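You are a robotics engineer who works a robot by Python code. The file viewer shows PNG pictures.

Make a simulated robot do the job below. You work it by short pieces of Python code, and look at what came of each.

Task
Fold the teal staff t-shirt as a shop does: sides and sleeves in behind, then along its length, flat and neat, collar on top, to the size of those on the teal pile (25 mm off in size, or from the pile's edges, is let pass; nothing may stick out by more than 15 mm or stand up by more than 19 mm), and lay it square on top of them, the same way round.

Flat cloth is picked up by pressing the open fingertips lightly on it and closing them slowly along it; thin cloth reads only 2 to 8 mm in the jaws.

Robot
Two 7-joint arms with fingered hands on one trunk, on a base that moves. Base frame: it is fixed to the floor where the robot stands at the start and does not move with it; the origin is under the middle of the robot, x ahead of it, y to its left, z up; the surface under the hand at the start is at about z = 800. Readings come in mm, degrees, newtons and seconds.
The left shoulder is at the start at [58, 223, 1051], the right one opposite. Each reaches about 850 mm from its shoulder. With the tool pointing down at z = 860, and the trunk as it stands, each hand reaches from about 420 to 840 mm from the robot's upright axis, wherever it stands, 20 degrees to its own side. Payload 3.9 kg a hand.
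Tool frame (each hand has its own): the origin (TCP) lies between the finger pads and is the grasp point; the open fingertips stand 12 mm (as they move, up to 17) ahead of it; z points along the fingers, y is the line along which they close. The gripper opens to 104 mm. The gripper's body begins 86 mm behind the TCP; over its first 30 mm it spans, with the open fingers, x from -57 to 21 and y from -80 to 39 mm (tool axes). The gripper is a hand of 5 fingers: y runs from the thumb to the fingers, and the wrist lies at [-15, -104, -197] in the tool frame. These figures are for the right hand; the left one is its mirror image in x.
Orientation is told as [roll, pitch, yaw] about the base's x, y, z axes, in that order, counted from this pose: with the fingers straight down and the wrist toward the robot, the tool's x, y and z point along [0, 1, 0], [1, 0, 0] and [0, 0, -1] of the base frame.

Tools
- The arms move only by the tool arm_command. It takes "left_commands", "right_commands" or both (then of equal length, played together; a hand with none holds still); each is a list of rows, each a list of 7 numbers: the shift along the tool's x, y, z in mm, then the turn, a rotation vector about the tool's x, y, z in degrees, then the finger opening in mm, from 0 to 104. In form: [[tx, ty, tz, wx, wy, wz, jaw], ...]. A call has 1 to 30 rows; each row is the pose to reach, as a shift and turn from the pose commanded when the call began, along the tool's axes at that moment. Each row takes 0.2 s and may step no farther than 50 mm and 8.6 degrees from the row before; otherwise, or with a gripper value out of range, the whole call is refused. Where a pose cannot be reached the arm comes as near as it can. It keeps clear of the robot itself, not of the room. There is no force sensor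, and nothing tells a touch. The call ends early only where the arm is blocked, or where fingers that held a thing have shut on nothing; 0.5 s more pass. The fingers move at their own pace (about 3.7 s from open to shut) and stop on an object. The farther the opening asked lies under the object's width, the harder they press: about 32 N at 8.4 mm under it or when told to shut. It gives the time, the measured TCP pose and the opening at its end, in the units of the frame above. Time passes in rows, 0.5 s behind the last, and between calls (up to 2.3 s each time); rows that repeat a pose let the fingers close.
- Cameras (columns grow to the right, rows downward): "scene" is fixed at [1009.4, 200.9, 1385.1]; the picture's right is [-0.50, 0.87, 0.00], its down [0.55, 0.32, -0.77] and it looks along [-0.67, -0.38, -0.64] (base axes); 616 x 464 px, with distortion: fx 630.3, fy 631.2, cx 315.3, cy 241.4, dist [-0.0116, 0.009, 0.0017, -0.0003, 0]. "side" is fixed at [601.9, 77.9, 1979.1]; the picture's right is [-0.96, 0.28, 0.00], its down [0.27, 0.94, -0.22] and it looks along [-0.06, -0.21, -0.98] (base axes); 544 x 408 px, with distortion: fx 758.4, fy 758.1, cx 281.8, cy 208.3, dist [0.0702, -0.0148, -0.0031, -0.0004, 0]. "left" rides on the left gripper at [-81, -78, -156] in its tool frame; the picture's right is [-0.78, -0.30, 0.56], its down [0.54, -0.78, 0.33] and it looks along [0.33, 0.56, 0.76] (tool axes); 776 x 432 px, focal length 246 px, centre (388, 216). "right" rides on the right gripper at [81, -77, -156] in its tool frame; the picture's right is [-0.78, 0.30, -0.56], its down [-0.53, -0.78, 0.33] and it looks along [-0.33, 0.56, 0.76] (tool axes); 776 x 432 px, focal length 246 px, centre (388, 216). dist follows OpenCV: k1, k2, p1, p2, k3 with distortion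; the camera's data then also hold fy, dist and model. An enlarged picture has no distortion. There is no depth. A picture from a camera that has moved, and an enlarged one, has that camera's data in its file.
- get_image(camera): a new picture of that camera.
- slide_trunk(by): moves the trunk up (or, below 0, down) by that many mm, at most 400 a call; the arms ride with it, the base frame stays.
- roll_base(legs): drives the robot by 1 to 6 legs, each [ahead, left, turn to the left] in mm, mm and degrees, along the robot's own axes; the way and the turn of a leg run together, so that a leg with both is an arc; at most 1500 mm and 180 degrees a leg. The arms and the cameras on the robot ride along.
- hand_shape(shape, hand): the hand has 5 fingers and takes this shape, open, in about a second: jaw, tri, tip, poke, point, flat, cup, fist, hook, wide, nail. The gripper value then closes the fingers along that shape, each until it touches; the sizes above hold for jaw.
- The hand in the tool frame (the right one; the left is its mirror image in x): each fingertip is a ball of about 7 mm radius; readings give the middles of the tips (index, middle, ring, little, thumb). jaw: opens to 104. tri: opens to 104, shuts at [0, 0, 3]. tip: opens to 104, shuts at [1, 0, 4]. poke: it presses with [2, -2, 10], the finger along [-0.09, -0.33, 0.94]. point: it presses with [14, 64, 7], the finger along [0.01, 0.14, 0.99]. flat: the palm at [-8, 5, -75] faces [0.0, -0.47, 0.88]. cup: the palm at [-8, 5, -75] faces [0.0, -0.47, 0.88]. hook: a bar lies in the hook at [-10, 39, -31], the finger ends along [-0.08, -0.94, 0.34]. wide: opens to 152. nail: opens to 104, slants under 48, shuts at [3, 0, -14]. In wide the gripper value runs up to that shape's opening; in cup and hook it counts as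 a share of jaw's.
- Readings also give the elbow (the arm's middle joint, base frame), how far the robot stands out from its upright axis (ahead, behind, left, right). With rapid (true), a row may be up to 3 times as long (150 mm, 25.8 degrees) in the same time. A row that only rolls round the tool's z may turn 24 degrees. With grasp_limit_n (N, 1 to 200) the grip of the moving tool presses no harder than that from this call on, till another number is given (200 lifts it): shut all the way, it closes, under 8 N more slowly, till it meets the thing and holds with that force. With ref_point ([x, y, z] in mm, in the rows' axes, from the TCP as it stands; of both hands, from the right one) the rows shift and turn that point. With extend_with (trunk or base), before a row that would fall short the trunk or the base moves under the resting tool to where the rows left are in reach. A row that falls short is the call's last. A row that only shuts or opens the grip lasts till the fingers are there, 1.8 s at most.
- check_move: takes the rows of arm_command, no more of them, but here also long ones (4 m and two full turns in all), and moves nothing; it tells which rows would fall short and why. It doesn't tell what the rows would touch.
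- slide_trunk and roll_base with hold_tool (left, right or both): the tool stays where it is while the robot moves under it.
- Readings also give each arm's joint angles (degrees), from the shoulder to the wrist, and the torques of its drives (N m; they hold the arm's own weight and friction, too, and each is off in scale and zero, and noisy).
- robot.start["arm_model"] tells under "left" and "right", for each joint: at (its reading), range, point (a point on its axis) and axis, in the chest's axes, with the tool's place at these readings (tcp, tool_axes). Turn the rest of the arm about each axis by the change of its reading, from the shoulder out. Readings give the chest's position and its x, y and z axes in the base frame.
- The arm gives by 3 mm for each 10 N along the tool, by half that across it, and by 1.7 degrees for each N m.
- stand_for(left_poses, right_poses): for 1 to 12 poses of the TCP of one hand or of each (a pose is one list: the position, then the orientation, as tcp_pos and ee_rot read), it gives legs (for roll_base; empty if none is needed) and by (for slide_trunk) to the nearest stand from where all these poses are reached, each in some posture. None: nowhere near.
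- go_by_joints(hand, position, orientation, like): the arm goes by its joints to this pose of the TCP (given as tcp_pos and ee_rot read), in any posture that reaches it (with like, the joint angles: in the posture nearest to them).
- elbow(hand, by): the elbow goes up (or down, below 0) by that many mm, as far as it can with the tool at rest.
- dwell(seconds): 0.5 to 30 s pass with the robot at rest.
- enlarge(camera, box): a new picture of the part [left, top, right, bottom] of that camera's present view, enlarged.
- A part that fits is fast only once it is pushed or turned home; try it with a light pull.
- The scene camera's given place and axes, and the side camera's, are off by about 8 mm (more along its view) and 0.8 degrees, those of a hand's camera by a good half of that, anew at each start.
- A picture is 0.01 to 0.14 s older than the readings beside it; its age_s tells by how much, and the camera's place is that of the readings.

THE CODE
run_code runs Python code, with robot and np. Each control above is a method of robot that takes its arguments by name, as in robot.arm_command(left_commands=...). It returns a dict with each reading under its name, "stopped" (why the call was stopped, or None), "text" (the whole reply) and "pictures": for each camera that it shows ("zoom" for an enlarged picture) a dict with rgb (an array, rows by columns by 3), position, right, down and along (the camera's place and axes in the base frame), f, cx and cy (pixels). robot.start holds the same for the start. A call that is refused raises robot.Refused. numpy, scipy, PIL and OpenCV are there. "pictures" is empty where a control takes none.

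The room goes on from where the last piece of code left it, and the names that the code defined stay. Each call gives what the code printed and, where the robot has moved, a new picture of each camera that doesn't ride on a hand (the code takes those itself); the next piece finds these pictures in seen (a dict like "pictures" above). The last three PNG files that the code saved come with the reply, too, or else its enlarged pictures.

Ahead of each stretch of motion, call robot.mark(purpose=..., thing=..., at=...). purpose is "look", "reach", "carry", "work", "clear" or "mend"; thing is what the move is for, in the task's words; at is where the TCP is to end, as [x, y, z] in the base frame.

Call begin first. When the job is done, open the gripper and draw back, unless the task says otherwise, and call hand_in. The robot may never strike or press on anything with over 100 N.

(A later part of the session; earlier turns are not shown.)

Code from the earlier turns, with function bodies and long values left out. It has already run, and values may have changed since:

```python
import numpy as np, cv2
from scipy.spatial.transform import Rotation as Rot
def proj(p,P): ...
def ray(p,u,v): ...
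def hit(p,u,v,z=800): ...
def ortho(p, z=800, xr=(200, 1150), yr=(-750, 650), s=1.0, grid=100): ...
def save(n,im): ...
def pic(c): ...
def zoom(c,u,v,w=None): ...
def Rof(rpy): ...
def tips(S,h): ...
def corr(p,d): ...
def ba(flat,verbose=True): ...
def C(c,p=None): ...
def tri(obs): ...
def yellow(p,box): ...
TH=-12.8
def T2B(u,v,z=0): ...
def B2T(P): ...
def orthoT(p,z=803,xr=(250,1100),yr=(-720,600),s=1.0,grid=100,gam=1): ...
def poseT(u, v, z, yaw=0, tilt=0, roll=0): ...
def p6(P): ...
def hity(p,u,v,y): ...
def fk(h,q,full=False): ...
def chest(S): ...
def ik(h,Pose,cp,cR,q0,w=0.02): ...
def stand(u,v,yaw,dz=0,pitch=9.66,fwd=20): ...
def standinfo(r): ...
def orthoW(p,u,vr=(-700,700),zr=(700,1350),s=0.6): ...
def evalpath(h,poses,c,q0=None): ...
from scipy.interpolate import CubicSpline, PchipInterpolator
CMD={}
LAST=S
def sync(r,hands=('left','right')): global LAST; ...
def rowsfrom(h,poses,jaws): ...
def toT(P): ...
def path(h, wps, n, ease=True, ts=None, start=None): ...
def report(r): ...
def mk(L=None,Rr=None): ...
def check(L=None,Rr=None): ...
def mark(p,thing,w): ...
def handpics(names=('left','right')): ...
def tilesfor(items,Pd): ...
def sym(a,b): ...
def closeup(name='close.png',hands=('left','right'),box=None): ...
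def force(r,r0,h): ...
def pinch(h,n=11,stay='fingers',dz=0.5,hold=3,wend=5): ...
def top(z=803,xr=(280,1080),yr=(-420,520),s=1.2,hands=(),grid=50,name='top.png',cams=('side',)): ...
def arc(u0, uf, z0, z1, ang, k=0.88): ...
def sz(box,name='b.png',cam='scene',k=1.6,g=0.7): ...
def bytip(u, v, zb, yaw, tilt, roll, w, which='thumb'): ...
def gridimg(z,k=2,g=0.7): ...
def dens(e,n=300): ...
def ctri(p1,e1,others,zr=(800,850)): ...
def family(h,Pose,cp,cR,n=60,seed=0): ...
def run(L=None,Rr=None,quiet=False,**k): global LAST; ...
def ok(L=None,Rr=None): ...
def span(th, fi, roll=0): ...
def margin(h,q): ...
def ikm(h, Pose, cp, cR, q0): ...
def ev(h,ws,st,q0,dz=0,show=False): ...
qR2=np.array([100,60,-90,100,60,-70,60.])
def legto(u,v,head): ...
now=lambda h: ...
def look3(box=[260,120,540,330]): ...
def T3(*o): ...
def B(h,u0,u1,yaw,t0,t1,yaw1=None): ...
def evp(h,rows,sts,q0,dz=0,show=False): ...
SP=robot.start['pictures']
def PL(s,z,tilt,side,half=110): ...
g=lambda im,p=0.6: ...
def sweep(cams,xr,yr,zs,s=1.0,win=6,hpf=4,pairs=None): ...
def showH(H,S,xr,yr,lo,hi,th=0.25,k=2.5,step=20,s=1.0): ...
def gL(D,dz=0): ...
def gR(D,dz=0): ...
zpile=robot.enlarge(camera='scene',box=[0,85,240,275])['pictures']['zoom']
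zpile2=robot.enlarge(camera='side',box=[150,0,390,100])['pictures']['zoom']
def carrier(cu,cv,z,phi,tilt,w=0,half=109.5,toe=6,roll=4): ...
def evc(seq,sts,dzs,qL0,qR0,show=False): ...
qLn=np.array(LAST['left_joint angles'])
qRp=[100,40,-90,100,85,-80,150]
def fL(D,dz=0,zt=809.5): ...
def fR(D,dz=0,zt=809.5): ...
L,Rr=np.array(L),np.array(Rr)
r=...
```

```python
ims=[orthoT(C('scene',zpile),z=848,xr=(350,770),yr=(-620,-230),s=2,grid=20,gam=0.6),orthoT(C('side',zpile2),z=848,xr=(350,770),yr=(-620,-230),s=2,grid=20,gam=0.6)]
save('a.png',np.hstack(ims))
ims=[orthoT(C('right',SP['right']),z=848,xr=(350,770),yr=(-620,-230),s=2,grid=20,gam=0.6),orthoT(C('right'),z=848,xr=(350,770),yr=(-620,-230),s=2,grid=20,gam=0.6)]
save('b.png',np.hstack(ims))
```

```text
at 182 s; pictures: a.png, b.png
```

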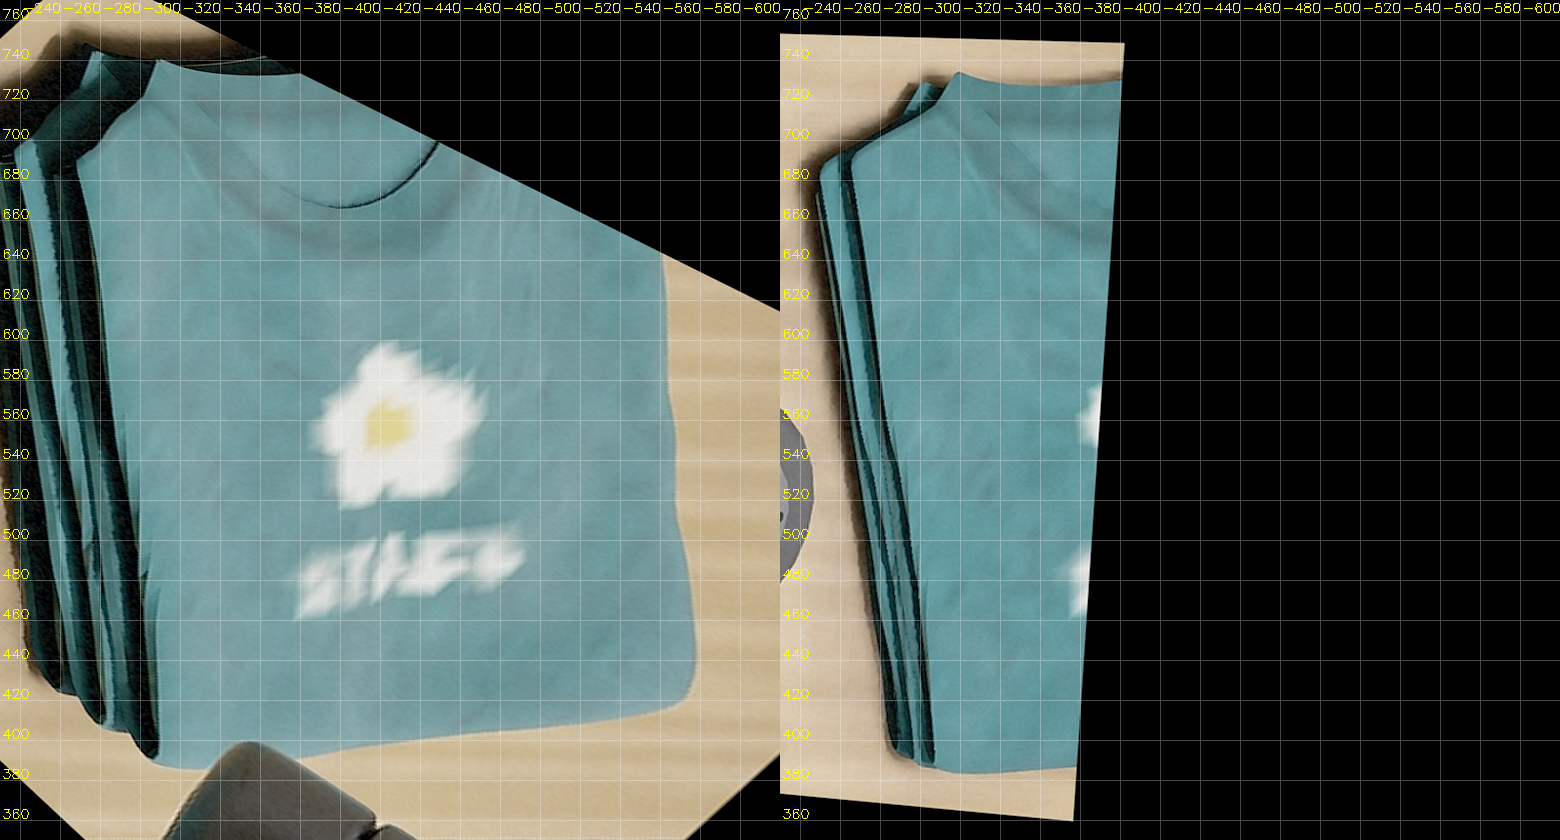

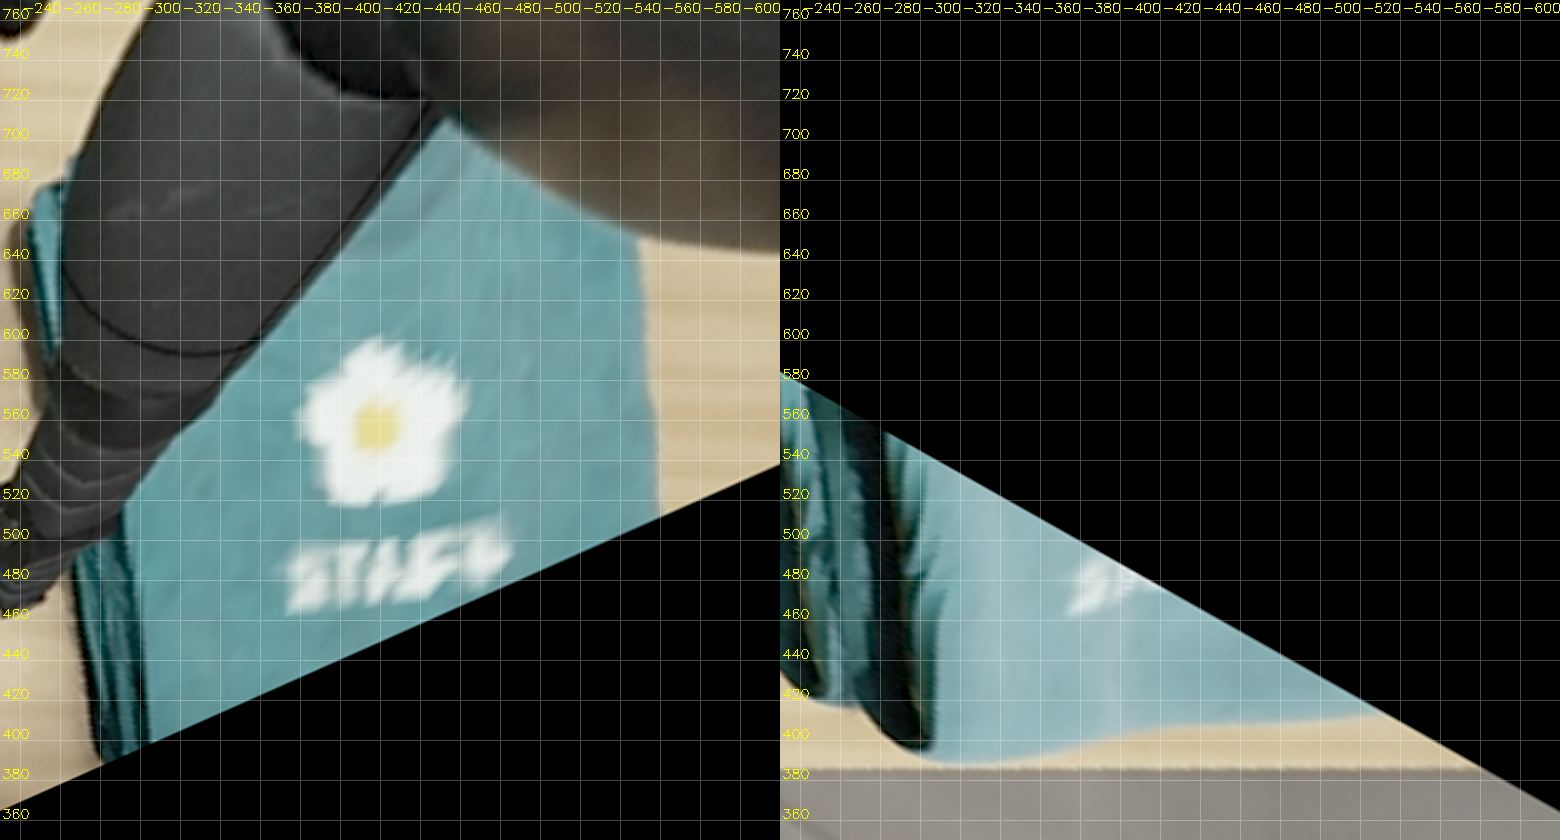

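```python
G0={h:(B2T(CMD[h][0]),Rot.from_euler('z',-TH,degrees=True).as_matrix()@CMD[h][1]) for h in('left','right')}
c0=(G0['left'][0]+G0['right'][0])/2;dd=G0['left'][0]-G0['right'][0];phi0=np.degrees(np.arctan2(dd[1],dd[0]))-90;tau0=-21.4
Rc=lambda p,t:Rot.from_euler('z',p,degrees=True).as_matrix()@Rot.from_euler('y',-t,degrees=True).as_matrix()
RzT=Rot.from_euler('z',TH,degrees=True).as_matrix()
def rig(c,w=0):
    # c=[u,v,z,phi,tau,skew_down,skew_fwd]: both hands as one rigid carrier
    M=Rc(c[3],c[4])@Rc(phi0,tau0).T;o=[]
    for h,sg in(('left',1),('right',-1)):
        P=np.array(c[:3])+M@(G0[h][0]-c0)+sg*(np.array([0,0,-c[5]])+c[6]*Rc(c[3],0)[:,0])
        o.append([*toT((T2B(*P),RzT@M@G0[h][1])),w])
    return o
CAR=np.array([*c0,phi0,tau0,0,0])
def cpath(wps,n,ease=True,ts=None):
    W=np.array([CAR]+[list(w) for w in wps],float)
    if ts is None:
        d=np.linalg.norm(np.diff(W[:,:3],axis=0),axis=1)+3*np.linalg.norm(np.diff(W[:,3:5],axis=0),axis=1)+1e-3;ts=np.concatenate([[0],np.cumsum(d)])/d.sum()
    t=np.arange(1,n+1)/n
    if ease: t=0.3*t+0.7*(3*t*t-2*t**3)
    Cc=PchipInterpolator(ts,W,axis=0)(t);P=[rig(c) for c in Cc]
    return np.array([p[0] for p in P]),np.array([p[1] for p in P]),Cc
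a=np.radians(7);ax=np.array([np.cos(a),np.sin(a)]);F0=np.array([397,-438.])
def onp(s,h,tau,sd=0,sf=0,lat=0): p=F0+ax*s+lat*np.array([-ax[1],ax[0]]);return [p[0],p[1],849+h,7,tau,sd,sf]
print(CAR.round(1),np.round(rig(CAR),1),np.round(rig(onp(31,21,40,0,2.5)),1))
def evr(seq,sts,dzs,qL0,qR0,show=False):
    P=[rig(s) for s in seq]
    return 'L '+evp('left',[p[0] for p in P],sts,qL0,dzs,show)+' | R '+evp('right',[p[1] for p in P],sts,qR0,dzs,show)
seq=[onp(330,360,20),onp(395,350,20),onp(390,290,25),onp(330,285,25),onp(200,150,35),onp(90,45,40),onp(31,21,40),onp(-25,20,40)]
for st in [(30,-450,3),(0,-450,3),(-30,-450,3),(0,-480,7)]:
    for dz in(130,170,200):
        print(st,dz,evr(seq,[st]*8,[dz]*8,[95,40,-80,80,90,-65,45],qR2))
```

```text
[687.6 120.  814.4 -88.2 -21.4   0.    0. ] [[797.8 123.5 814.4 -96.  -21.4  -4.    0. ]
 [577.4 116.6 814.4 -79.  -21.4   4.    0. ]] [[ 416.8 -324.5  870.    -2.4   39.4    4.9    0. ]
 [ 438.7 -544.   870.    18.1   39.2   -6.5    0. ]]
(30, -450, 3) 130 L 0/J6:43 0/J2:45 0/J2:50 0/J6:48 0/J4:19 0/J4:11 0/J4:9 0/J4:5 | R 0/J2:49 0/J2:39 0/J2:45 0/J2:54 0/J4:22 0/J4:12 0/J4:8 0/J4:3
(30, -450, 3) 170 L 0/J6:46 0/J2:46 0/J2:51 0/J6:50 0/J4:21 0/J4:17 0/J4:15 0/J4:12 | R 0/J2:51 0/J2:41 0/J2:46 0/J2:54 0/J4:24 0/J4:18 0/J4:15 0/J4:10
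(30, -450, 3) 200 L 0/J6:46 0/J2:47 0/J2:51 0/J4:51 0/J4:24 0/J4:22 0/J4:21 0/J4:18 | R 0/J2:52 0/J2:42 0/J2:46 0/J2:55 0/J4:27 0/J4:23 0/J4:21 0/J4:16
(0, -450, 3) 130 L 0/J6:46 0/J2:38 0/J2:45 0/J6:51 0/J4:25 0/J4:16 0/J4:12 0/J4:7 | R 0/J2:45 0/J2:31 0/J2:40 0/J2:50 0/J4:28 0/J4:17 0/J4:12 0/J4:5
(0, -450, 3) 170 L 0/J6:48 0/J2:41 0/J2:46 0/J6:53 0/J4:27 0/J4:21 0/J4:18 0/J4:14 | R 0/J2:47 0/J2:34 0/J2:41 0/J2:51 0/J4:31 0/J4:22 0/J4:18 0/J4:13
(0, -450, 3) 200 L 0/J6:51 0/J2:42 0/J2:47 0/J2:54 0/J4:30 0/J4:26 0/J4:24 0/J4:20 | R 0/J2:48 0/J2:36 0/J2:42 0/J2:51 0/J4:33 0/J4:27 0/J4:24 0/J4:18
(-30, -450, 3) 130 L 0/J2:44 0/J4:27 0/J2:39 0/J2:49 0/J4:31 0/J4:20 0/J4:15 0/J4:10 | R 0/J2:40 7/J4:5 0/J2:33 0/J2:46 0/J4:35 0/J4:21 0/J4:15 0/J4:8
(-30, -450, 3) 170 L 0/J2:46 0/J2:33 0/J2:41 0/J2:50 0/J4:34 0/J4:26 0/J4:22 0/J4:16 | R 0/J2:42 0/J4:7 0/J2:35 0/J2:47 0/J4:37 0/J4:27 0/J4:22 0/J4:15
(-30, -450, 3) 200 L 0/J2:47 0/J2:35 0/J2:41 0/J2:50 0/J4:36 0/J4:30 0/J4:27 0/J4:22 | R 0/J2:44 0/J4:20 0/J2:35 0/J2:47 0/J4:39 0/J4:32 0/J4:27 0/J4:21
(0, -480, 7) 130 L 0/J2:45 0/J2:34 0/J2:41 0/J2:50 0/J4:27 0/J4:17 0/J4:12 0/J4:7 | R 0/J2:47 0/J2:36 0/J2:43 0/J2:52 0/J4:27 0/J4:16 0/J4:11 0/J4:6
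(0, -480, 7) 170 L 0/J2:47 0/J2:36 0/J2:42 0/J2:51 0/J4:30 0/J4:22 0/J4:19 0/J4:14 | R 0/J2:49 0/J2:38 0/J2:44 0/J2:53 0/J4:29 0/J4:22 0/J4:18 0/J4:13
(0, -480, 7) 200 L 0/J2:48 0/J2:38 0/J2:43 0/J2:51 0/J4:32 0/J4:27 0/J4:24 0/J4:19 | R 0/J2:50 0/J2:40 0/J2:45 0/J2:53 0/J4:31 0/J4:26 0/J4:23 0/J4:18
at 182 s; pictures: none, as the robot has not moved
```

```python
for st in [(5,-400,0),(5,-380,-3),(5,-400,4)]:
    print(st,evr([onp(395,350,20),onp(200,150,35),onp(31,21,40),onp(-25,20,40)],[st]*4,[190]*4,[95,40,-80,80,90,-65,45],qR2,show=True))
qLn=np.array(LAST['left_joint angles']);qRn=np.array(LAST['right_joint angles']);stP=(177,235,-24.9)
seq=[[687.6,120,1004,-88.2,-21.4,0,0],[690,112,1080,-88,-12,1,0],[695,95,1150,-84,-3,2,0],[715,50,1200,-62,5,2.5,0],[745,-15,1215,-38,12,2.5,0],[775,-70,1215,-18,18,2.5,0]]
print(evr(seq,[stP]*6,[190]*6,qLn,qRn,show=True))
```

```text
[ 776. -280. 1199.   -1.   20.    1.] [108.  19. -83.  60.  52. -60.  47.] elbow [ 375.  -88. 1288.] wrist [ 657. -268. 1320.]
    [ 582. -304.  999.   -2.   34.    4.] [ 79.  36. -93. 116.  -4. -82.  90.] elbow [ 322.   -2. 1140.] wrist [ 436. -295. 1086.]
    [ 414. -325.  870.   -2.   39.    5.] [ 41.  33. -94. 120. -48. -93.  91.] elbow [209. -17. 994.] wrist [ 262. -316.  944.]
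    [ 359. -332.  869.   -2.   39.    5.] [ 25.  32. -88. 124. -60. -91.  84.] elbow [142. -22. 962.] wrist [ 206. -323.  943.]
    [ 802. -499. 1199.   16.   20.   -2.] [107.  14. -82.  45.  69. -48.  20.] elbow [ 382. -685. 1287.] wrist [ 691. -540. 1320.]
    [ 609. -523.  999.   17.   34.   -5.] [ 63.  45. -71. 112.  -1. -53.  68.] elbow [ 264. -840. 1100.] wrist [ 470. -567. 1086.]
    [ 441. -544.  870.   18.   39.   -6.] [ 35.  54. -82. 123. -50. -60.  95.] elbow [ 156. -875. 1053.] wrist [ 295. -589.  944.]
    [ 386. -550.  869.   18.   39.   -6.] [ 29.  57. -85. 128. -58. -65.  97.] elbow [ 129. -887. 1058.] wrist [ 240. -596.  943.]
(5, -400, 0) L 0/J2:42 0/J4:28 0/J6:22 0/J4:20 | R 0/J2:37 0/J4:32 0/J4:21 0/J4:16
    [ 776. -280. 1199.   -1.   20.    1.] [108.  22. -84.  63.  50. -63.  50.] elbow [ 387.  -74. 1287.] wrist [ 657. -268. 1320.]
    [ 582. -304.  999.   -2.   34.    4.] [ 80.  36. -94. 117.  -4. -85.  92.] elbow [ 344.    1. 1146.] wrist [ 436. -295. 1086.]
    [ 414. -325.  870.   -2.   39.    5.] [ 36.  31. -90. 120. -50. -93.  88.] elbow [211. -16. 980.] wrist [ 262. -316.  944.]
    [ 359. -332.  869.   -2.   39.    5.] [ 20.  29. -84. 123. -63. -91.  82.] elbow [139. -22. 950.] wrist [ 206. -323.  943.]
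    [ 802. -499. 1199.   16.   20.   -2.] [107.  10. -80.  39.  72. -48.  13.] elbow [ 371. -661. 1286.] wrist [ 691. -540. 1320.]
    [ 609. -523.  999.   17.   34.   -5.] [ 59.  42. -65. 110.   2. -50.  60.] elbow [ 239. -822. 1082.] wrist [ 470. -567. 1086.]
    [ 441. -544.  870.   18.   39.   -6.] [ 28.  53. -72. 122. -49. -51.  91.] elbow [ 111. -860. 1042.] wrist [ 295. -589.  944.]
    [ 386. -550.  869.   18.   39.   -6.] [ 21.  58. -74. 127. -58. -55.  95.] elbow [  81. -874. 1054.] wrist [ 240. -596.  943.]
(5, -380, -3) L 0/J2:45 0/J4:27 0/J6:22 0/J4:21 | R 0/J2:33 0/J4:34 0/J4:22 0/J4:17
    [ 776. -280. 1199.   -1.   20.    1.] [109.  12. -86.  53.  56. -57.  45.] elbow [ 363. -103. 1295.] wrist [ 657. -268. 1320.]
    [ 582. -304.  999.   -2.   34.    4.] [ 80.  31. -94. 112.  -3. -79.  90.] elbow [ 311.   -5. 1142.] wrist [ 436. -295. 1086.]
    [ 414. -325.  870.   -2.   39.    5.] [ 46.  29. -99. 118. -45. -92.  92.] elbow [ 208.  -18. 1000.] wrist [ 262. -316.  944.]
    [ 359. -332.  869.   -2.   39.    5.] [ 31.  30. -93. 122. -57. -91.  85.] elbow [142. -22. 965.] wrist [ 206. -323.  943.]
    [ 802. -499. 1199.   16.   20.   -2.] [108.  22. -83.  53.  67. -50.  24.] elbow [ 392. -703. 1287.] wrist [ 691. -540. 1320.]
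    [ 609. -523.  999.   17.   34.   -5.] [ 65.  51. -74. 116.  -2. -55.  74.] elbow [ 280. -847. 1121.] wrist [ 470. -567. 1086.]
    [ 441. -544.  870.   18.   39.   -6.] [ 38.  57. -88. 125. -51. -66. 100.] elbow [ 190. -876. 1071.] wrist [ 295. -589.  944.]
    [ 386. -550.  869.   18.   39.   -6.] [ 32.  60. -92. 130. -59. -71. 101.] elbow [ 166. -886. 1073.] wrist [ 240. -596.  943.]
(5, -400, 4) L 0/J2:35 0/J4:32 0/J6:23 0/J4:22 | R 0/J2:45 0/J4:28 0/J4:19 0/J4:14
    [ 798.  123. 1004.  -96.  -21.   -4.] [ 90.  23. -72.  57.  87. -87. -37.] elbow [ 647.  386. 1194.] wrist [ 824.  132. 1171.]
    [ 800.  116. 1079.  -95.  -12.   -3.] [ 93.  27. -66.  61.  92. -87. -36.] elbow [ 651.  406. 1216.] wrist [ 826.  151. 1243.]
    [ 805.  107. 1148.  -91.   -3.   -2.] [ 97.  29. -61.  63.  95. -86. -32.] elbow [ 651.  419. 1236.] wrist [ 825.  169. 1305.]
    [ 812.  102. 1198.  -69.    5.   -1.] [ 98.  35. -59.  76.  85. -77.  -5.] elbow [ 649.  451. 1243.] wrist [ 798.  186. 1344.]
    [ 813.   72. 1212.  -45.   12.    0.] [ 98.  33. -61.  88.  62. -76.  30.] elbow [ 650.  441. 1243.] wrist [ 752.  154. 1348.]
    [ 809.   35. 1212.  -26.   18.    1.] [ 99.  24. -66.  90.  41. -86.  55.] elbow [ 651.  390. 1247.] wrist [ 711.   95. 1337.]
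    [ 577.  117. 1004.  -79.  -21.    4.] [ 108.    5. -101.  102.   85.  -90.  153.] elbow [ 427. -137. 1283.] wrist [ 550.  122. 1171.]
    [ 580.  108. 1081.  -79.  -12.    2.] [ 126.   -1. -106.   99.  100.  -91.  149.] elbow [ 413.  -94. 1384.] wrist [ 552.  141. 1245.]
    [ 585.   83. 1152.  -75.   -3.    1.] [ 141.   -3. -111.   96.  108.  -92.  137.] elbow [ 377.  -64. 1451.] wrist [ 552.  140. 1309.]
    [ 618.   -2. 1202.  -53.    5.   -0.] [ 145.   10. -114.  101.   93.  -85.  111.] elbow [ 331. -125. 1468.] wrist [ 556.   57. 1349.]
    [ 677. -102. 1218.  -29.   12.   -1.] [ 142.   25. -119.   99.   77.  -64.   81.] elbow [ 294. -200. 1439.] wrist [ 583.  -63. 1354.]
    [ 741. -175. 1218.   -9.   18.   -2.] [ 132.   32. -117.   84.   80.  -42.   47.] elbow [ 291. -240. 1389.] wrist [ 627. -166. 1343.]
L 0/J6:28 0/J6:28 0/J6:29 0/J6:38 0/J6:39 0/J6:29 | R 0/J7:19 0/J2:22 0/J2:20 0/J1:25 0/J3:28 0/J3:30
at 182 s; pictures: none, as the robot has not moved
```

```python
mark('carry','folded teal staff t-shirt, onto the teal pile',[441,-544,870])
r=robot.slide_trunk(by=190);sync(r);report(r);print(r['chest axes'])
closeup(box=[200,100,600,400])
```

```text
t 185.1 stopped None base [176.9 235.2] -24.9 chest [206.7, 209.2, 1252.2]
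left meas [ 798.9  123.1 1003.4  -96.   -21.3   -3.8] cmd [ 798.9  123.1 1003.4  -96.   -21.3   -3.8] w 7.6 
   tipbottom [ 988.9  988.2  992.2 1002.   996.8] tq [17.57, 0.22, 4.27, 3.54, 0.35, 0.18, 0.08] q [ 76.   8. -43.  32.  59. -93. -53.]
right meas [ 578.2  116.6 1003.2  -79.   -21.3    4. ] cmd [ 578.2  116.6 1003.2  -79.   -21.3    4. ] w 8.6 
   tipbottom [ 989.5  989.   991.3 1002.6  998.3] tq [17.04, -1.31, 6.2, 2.19, -0.21, -0.44, 0.27] q [  78.    6.  -82.   94.   66. -107.  139.]
[[0.7899, -0.6131, -0.0054], [0.6132, 0.79, -0.0005], [0.0046, -0.0029, 1.0]]
at 185 s; pictures: scene, side, close.png
```

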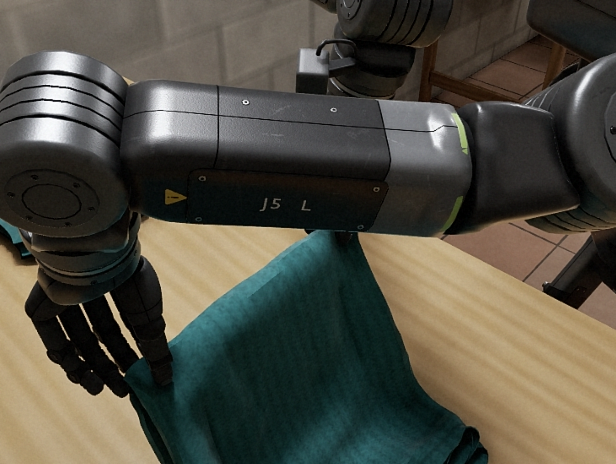

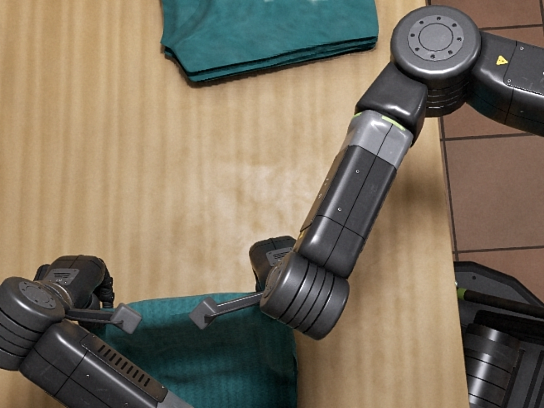

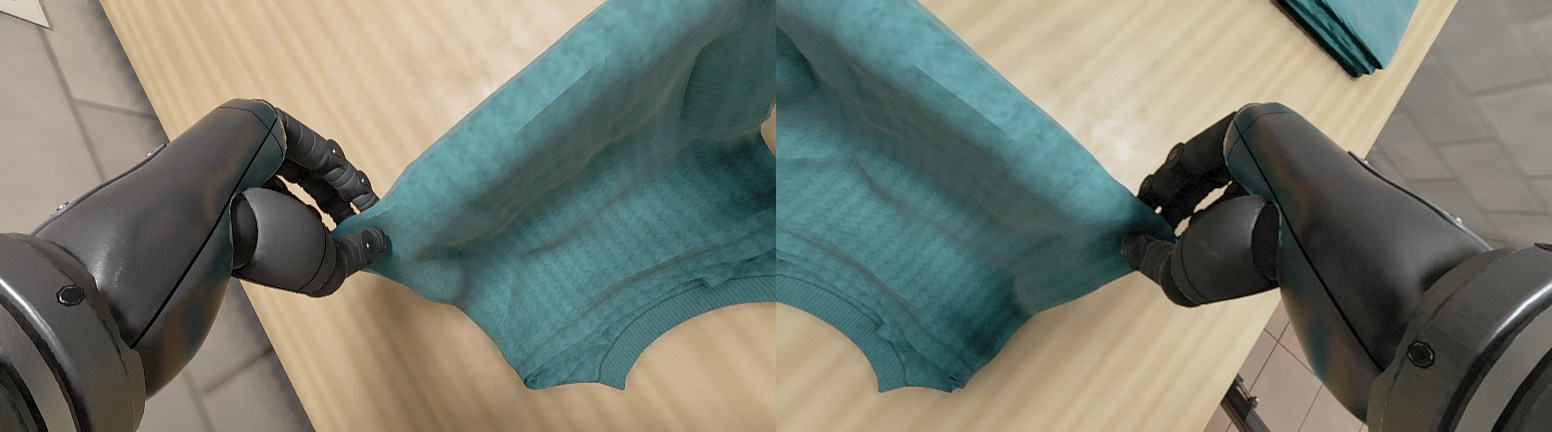

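```python
_stand=stand
def stand(u,v,yaw,dz=0,pitch=0.3,fwd=-27): return _stand(u,v,yaw,dz,pitch,fwd)
qLn=np.array(LAST['left_joint angles']);qRn=np.array(LAST['right_joint angles'])
CAR=np.array([688.4,119.9,1003.5,phi0,tau0,0,0])
seq=[[685,118,1080,-88,-12,1,0],[685,105,1150,-84,-3,2,0],[695,65,1200,-62,5,2.5,0],[715,0,1215,-38,12,2.5,0],[740,-55,1215,-16,18,2.5,0]]
print(evr(seq,[stP]*5,[195]*5,qLn,qRn))
for st in [(50,-380,-2),(70,-380,-2),(60,-400,0)]:
    print(st,evr([onp(330,360,20),onp(395,350,20),onp(390,290,25),onp(200,150,35),onp(31,21,40),onp(-25,20,40)],[st]*6,[195]*6,[95,40,-80,80,90,-65,45],qR2))
L,Rr,Cc=cpath(seq,24);print(np.abs(np.diff(Cc[:,3])).max());okk=ok(L,Rr)
```

```text
L 0/J6:22 0/J6:24 0/J6:31 0/J6:33 0/J6:24 | R 0/J6:22 0/J2:19 0/J6:30 0/J3:28 0/J3:31
(50, -380, -2) L 0/J6:47 0/J2:43 0/J2:47 0/J4:30 0/J6:21 0/J6:24 | R 0/J2:49 0/J2:36 0/J2:42 0/J4:34 0/J4:24 0/J4:19
(70, -380, -2) L 0/J6:44 0/J2:46 0/J2:49 0/J4:26 0/J6:21 0/J4:23 | R 0/J2:52 0/J2:41 0/J2:46 0/J4:30 0/J4:22 0/J4:17
(60, -400, 0) L 0/J6:47 0/J2:44 0/J2:48 0/J4:28 0/J6:22 0/J4:22 | R 0/J2:52 0/J2:40 0/J2:45 0/J4:31 0/J4:22 0/J4:17
6.697721052574252
every row is in reach
at 188 s; pictures: scene, side
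```

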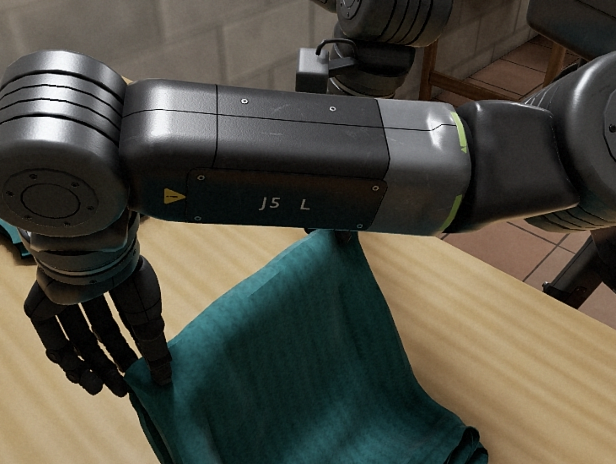

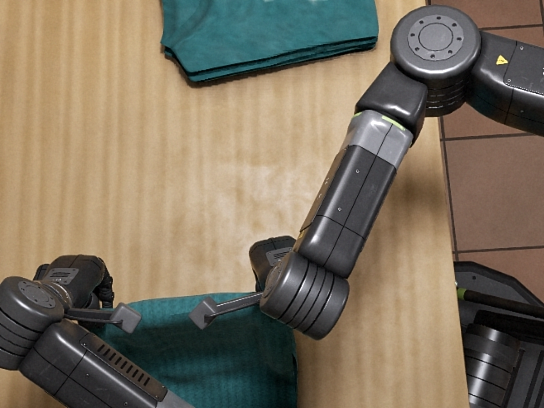

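```python
r=run(L,Rr);CAR=Cc[-1]
closeup(box=[130,0,650,432])
```

```text
t 196.0 stopped None base [176.9 235.3] -24.9 chest [205.9, 208.4, 1252.4]
left meas [ 770.3   50.3 1213.1  -23.6   17.3    1.3] cmd [ 770.4   51.  1212.5  -23.6   17.7    1.2] w 7.4 
   tipbottom [1205.5 1205.6 1207.5 1220.5 1202.6] tq [14.82, 0.76, 7.68, 2.27, -0.44, 0.89, 0.05] q [ 74.  13. -43.  89.  21. -96.  42.]
right meas [ 708.7 -161.1 1218.3   -7.1   17.7   -2.1] cmd [ 709.6 -161.  1217.5   -7.    17.5   -2.1] w 3.4 
   tipbottom [1210.1 1210.1 1213.2 1225.5 1207.2] tq [18.65, -1.57, 7.15, -1.42, -0.64, 0.66, 0.25] q [ 112.   35. -101.   82.   74.  -48.   39.]
at 196 s; pictures: scene, side, close.png
```

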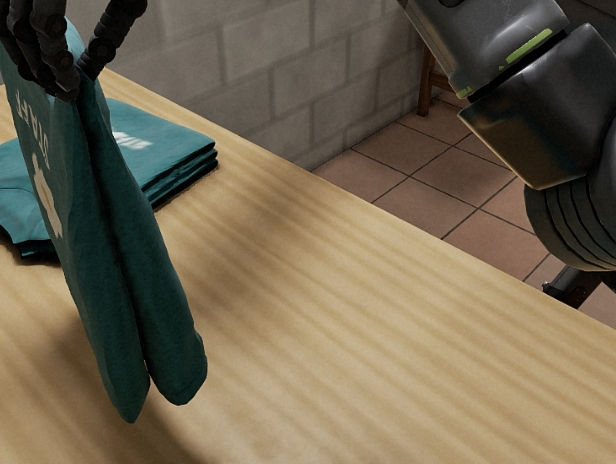

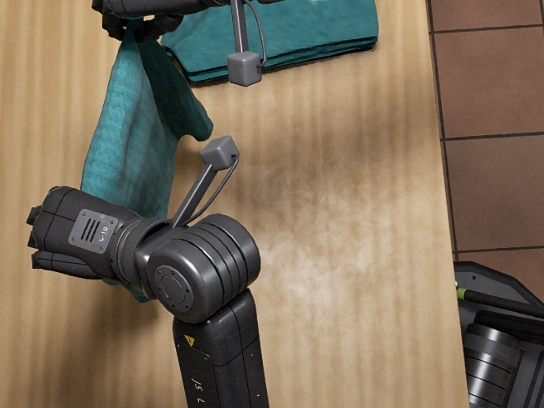

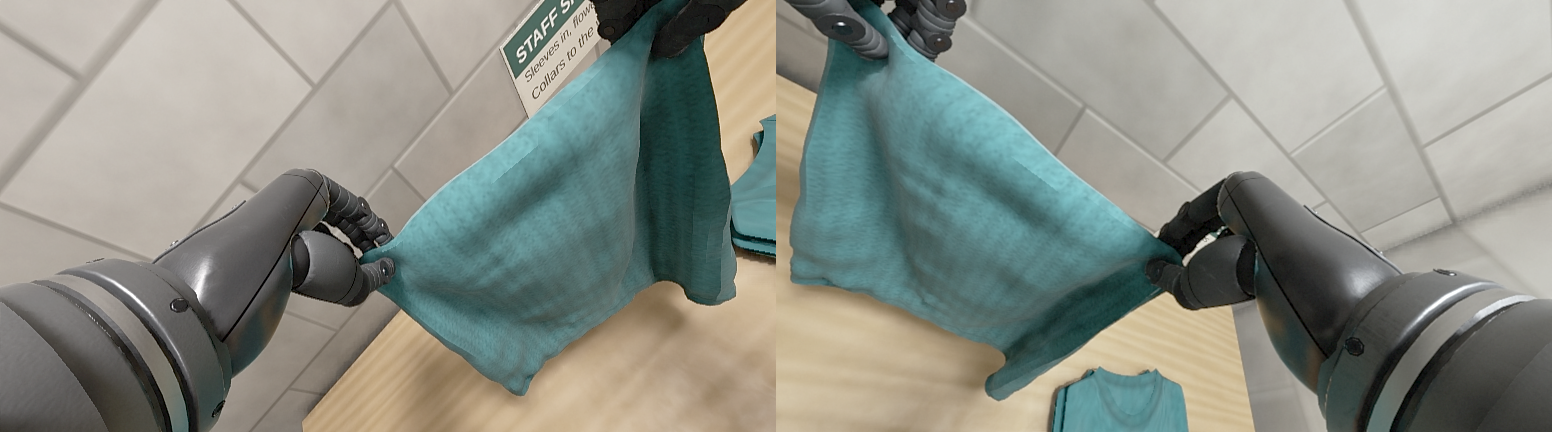

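```python
z1=robot.enlarge(camera='right',box=[320,200,470,330])['pictures']['zoom'];z2=robot.enlarge(camera='left',box=[520,0,776,150])['pictures']['zoom']
z3=robot.enlarge(camera='side',box=[60,0,260,150])['pictures']['zoom'];z4=robot.enlarge(camera='left',box=[520,150,776,340])['pictures']['zoom']
z5=robot.enlarge(camera='right',box=[130,270,380,432])['pictures']['zoom'];z6=robot.enlarge(camera='scene',box=[0,200,300,440])['pictures']['zoom']
save('a.png',np.vstack([np.hstack([g(z1['rgb']),g(z2['rgb'])]),np.hstack([g(z5['rgb']),g(z4['rgb'])])]))
save('b.png',np.hstack([cv2.resize(g(z3['rgb']),(800,600)),cv2.resize(g(z6['rgb']),(800,600))]))
```

```text
at 197 s; pictures: a.png, b.png
```

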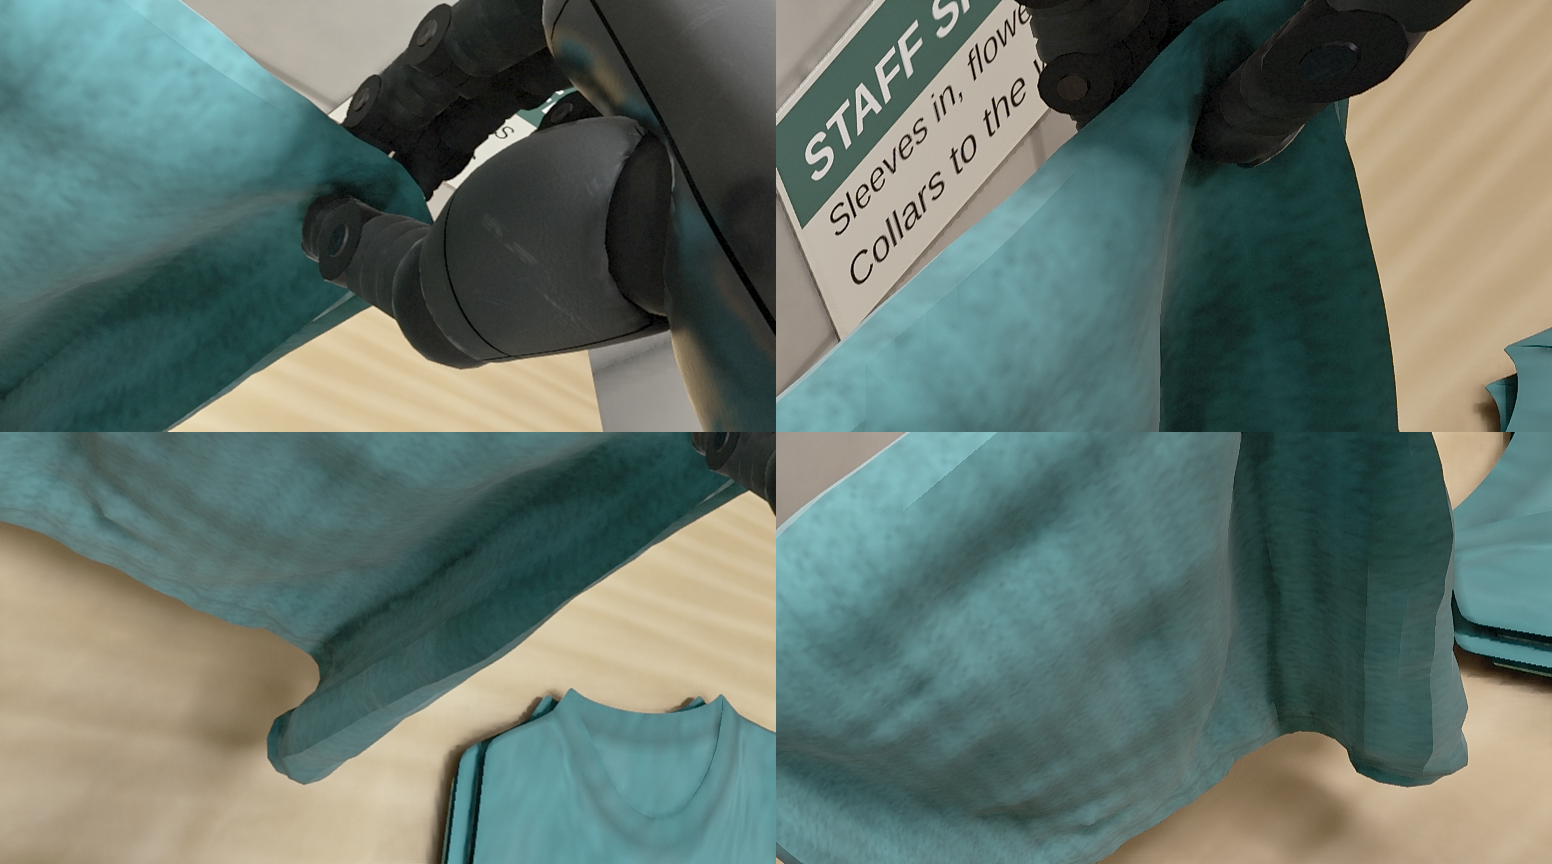

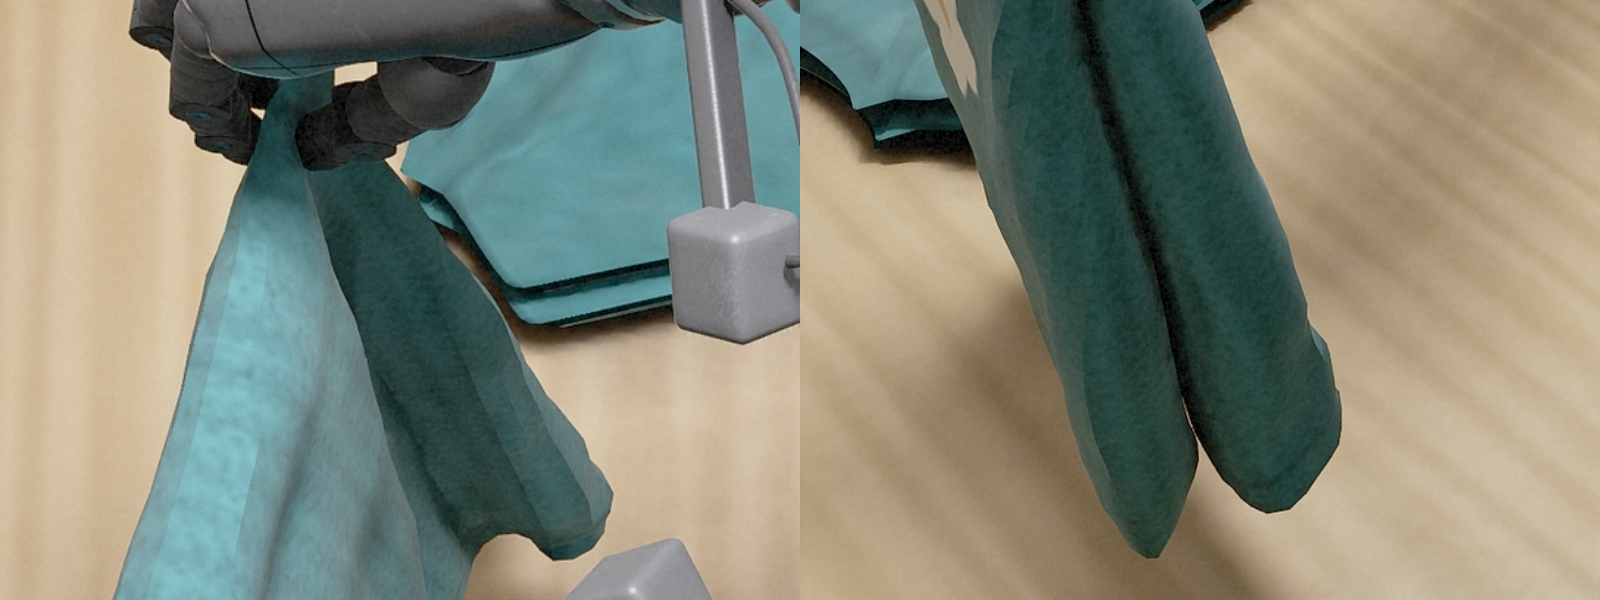

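```python
def getcar():
    P={h:B2T(CMD[h][0]) for h in CMD};c=(P['left']+P['right'])/2;d=P['left']-P['right']
    return np.array([*c,np.degrees(np.arctan2(d[1],d[0]))-90,CAR[4],CAR[5],CAR[6]])
print('flute',T3((C('side',z3),(560,558),800/544),(C('left',z4),(634,353),1),(C('right',z5),(305,350),1)))
r=robot.roll_base(legs=[legto(62,-385,-1.5)]);sync(r);report(r);CAR=getcar();print(CAR.round(1))
closeup(box=[130,0,650,432]);sz([0,0,300,280])
```

```text
flute (array([ 676., -183.,  769.]), np.float64(13.5))
t 201.0 stopped None base [  64.5 -372.8] -1.6 chest [-44.1, -370.4, 1252.4]
left meas [ 683.  -307.3 1212.5   -0.1   17.3    1.3] cmd [ 683.  -307.3 1212.5   -0.1   17.3    1.3] w 7.0 
   tipbottom [1204.9 1205.  1206.9 1219.9 1202.7] tq [15.25, -0.34, 7.65, 2.16, -0.5, 0.77, 0.07] q [ 74.  13. -43.  89.  21. -96.  41.]
right meas [ 710.8 -526.1 1218.    16.3   17.7   -2.1] cmd [ 710.8 -526.1 1218.    16.3   17.7   -2.1] w 3.4 
   tipbottom [1209.8 1209.8 1212.9 1225.2 1206.9] tq [18.35, -1.48, 7.18, -1.43, -0.53, 0.71, 0.23] q [ 112.   35. -101.   82.   74.  -48.   40.]
[ 696.9 -416.7 1215.2    7.3   18.     2.5    0. ]
at 202 s; pictures: scene, side, close.png, b.png
```

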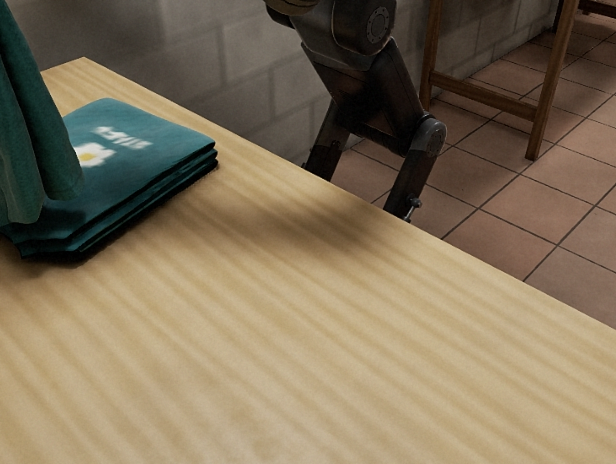

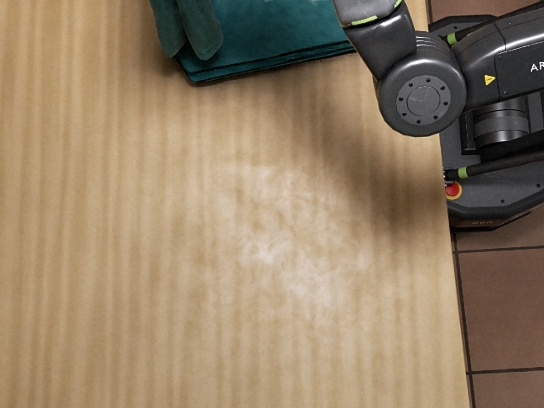

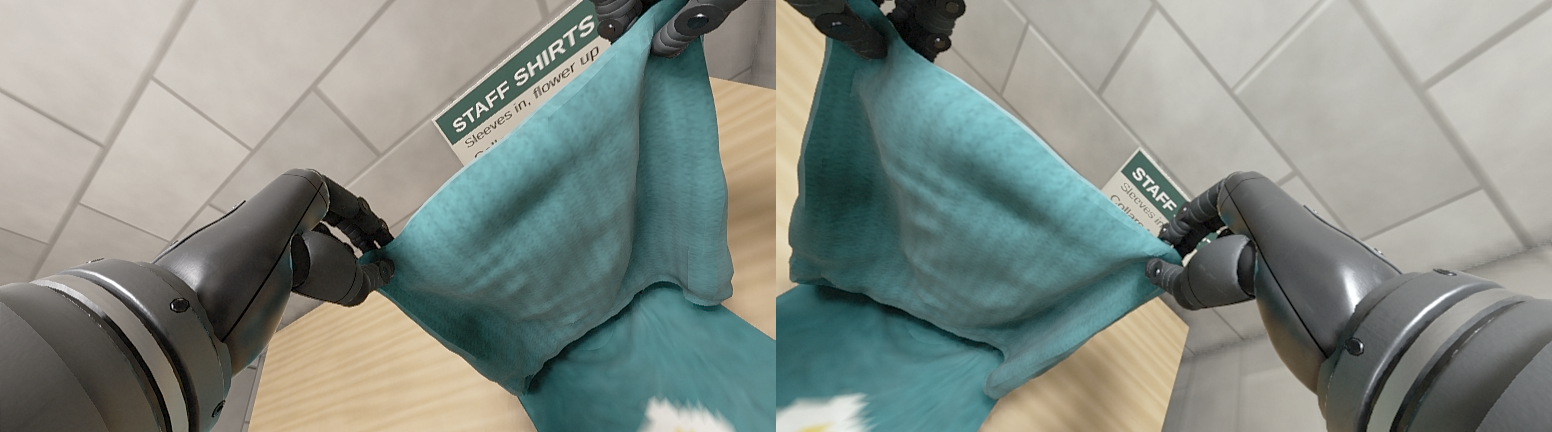

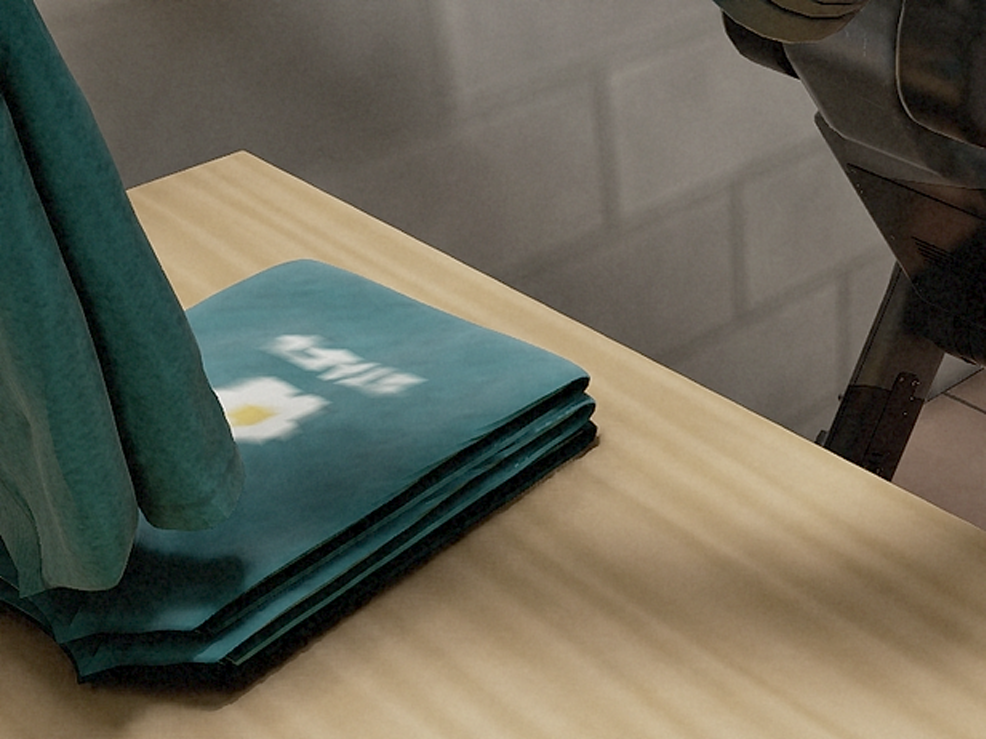

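```python
zl=robot.enlarge(camera='left',box=[430,220,776,432])['pictures']['zoom'];zr=robot.enlarge(camera='right',box=[0,220,346,432])['pictures']['zoom']
zd=robot.enlarge(camera='side',box=[120,0,260,105])['pictures']['zoom'];zc=robot.enlarge(camera='scene',box=[0,130,160,250])['pictures']['zoom']
cs=[C('left',zl),C('right',zr),C('side',zd),C('scene',zc)]
ims=[orthoT(q,z=912,xr=(570,770),yr=(-600,-240),s=2.1,grid=20,gam=0.55) for q in cs]
save('a.png',np.vstack([np.hstack(ims[:2]),np.hstack(ims[2:])]))
save('b.png',np.vstack([np.hstack([g(zl['rgb']),g(zr['rgb'])]),np.hstack([cv2.resize(g(zd['rgb'],.5),(776,582)),cv2.resize(g(zc['rgb'],.5),(776,582))])]))
```

```text
at 204 s; pictures: a.png, b.png
```

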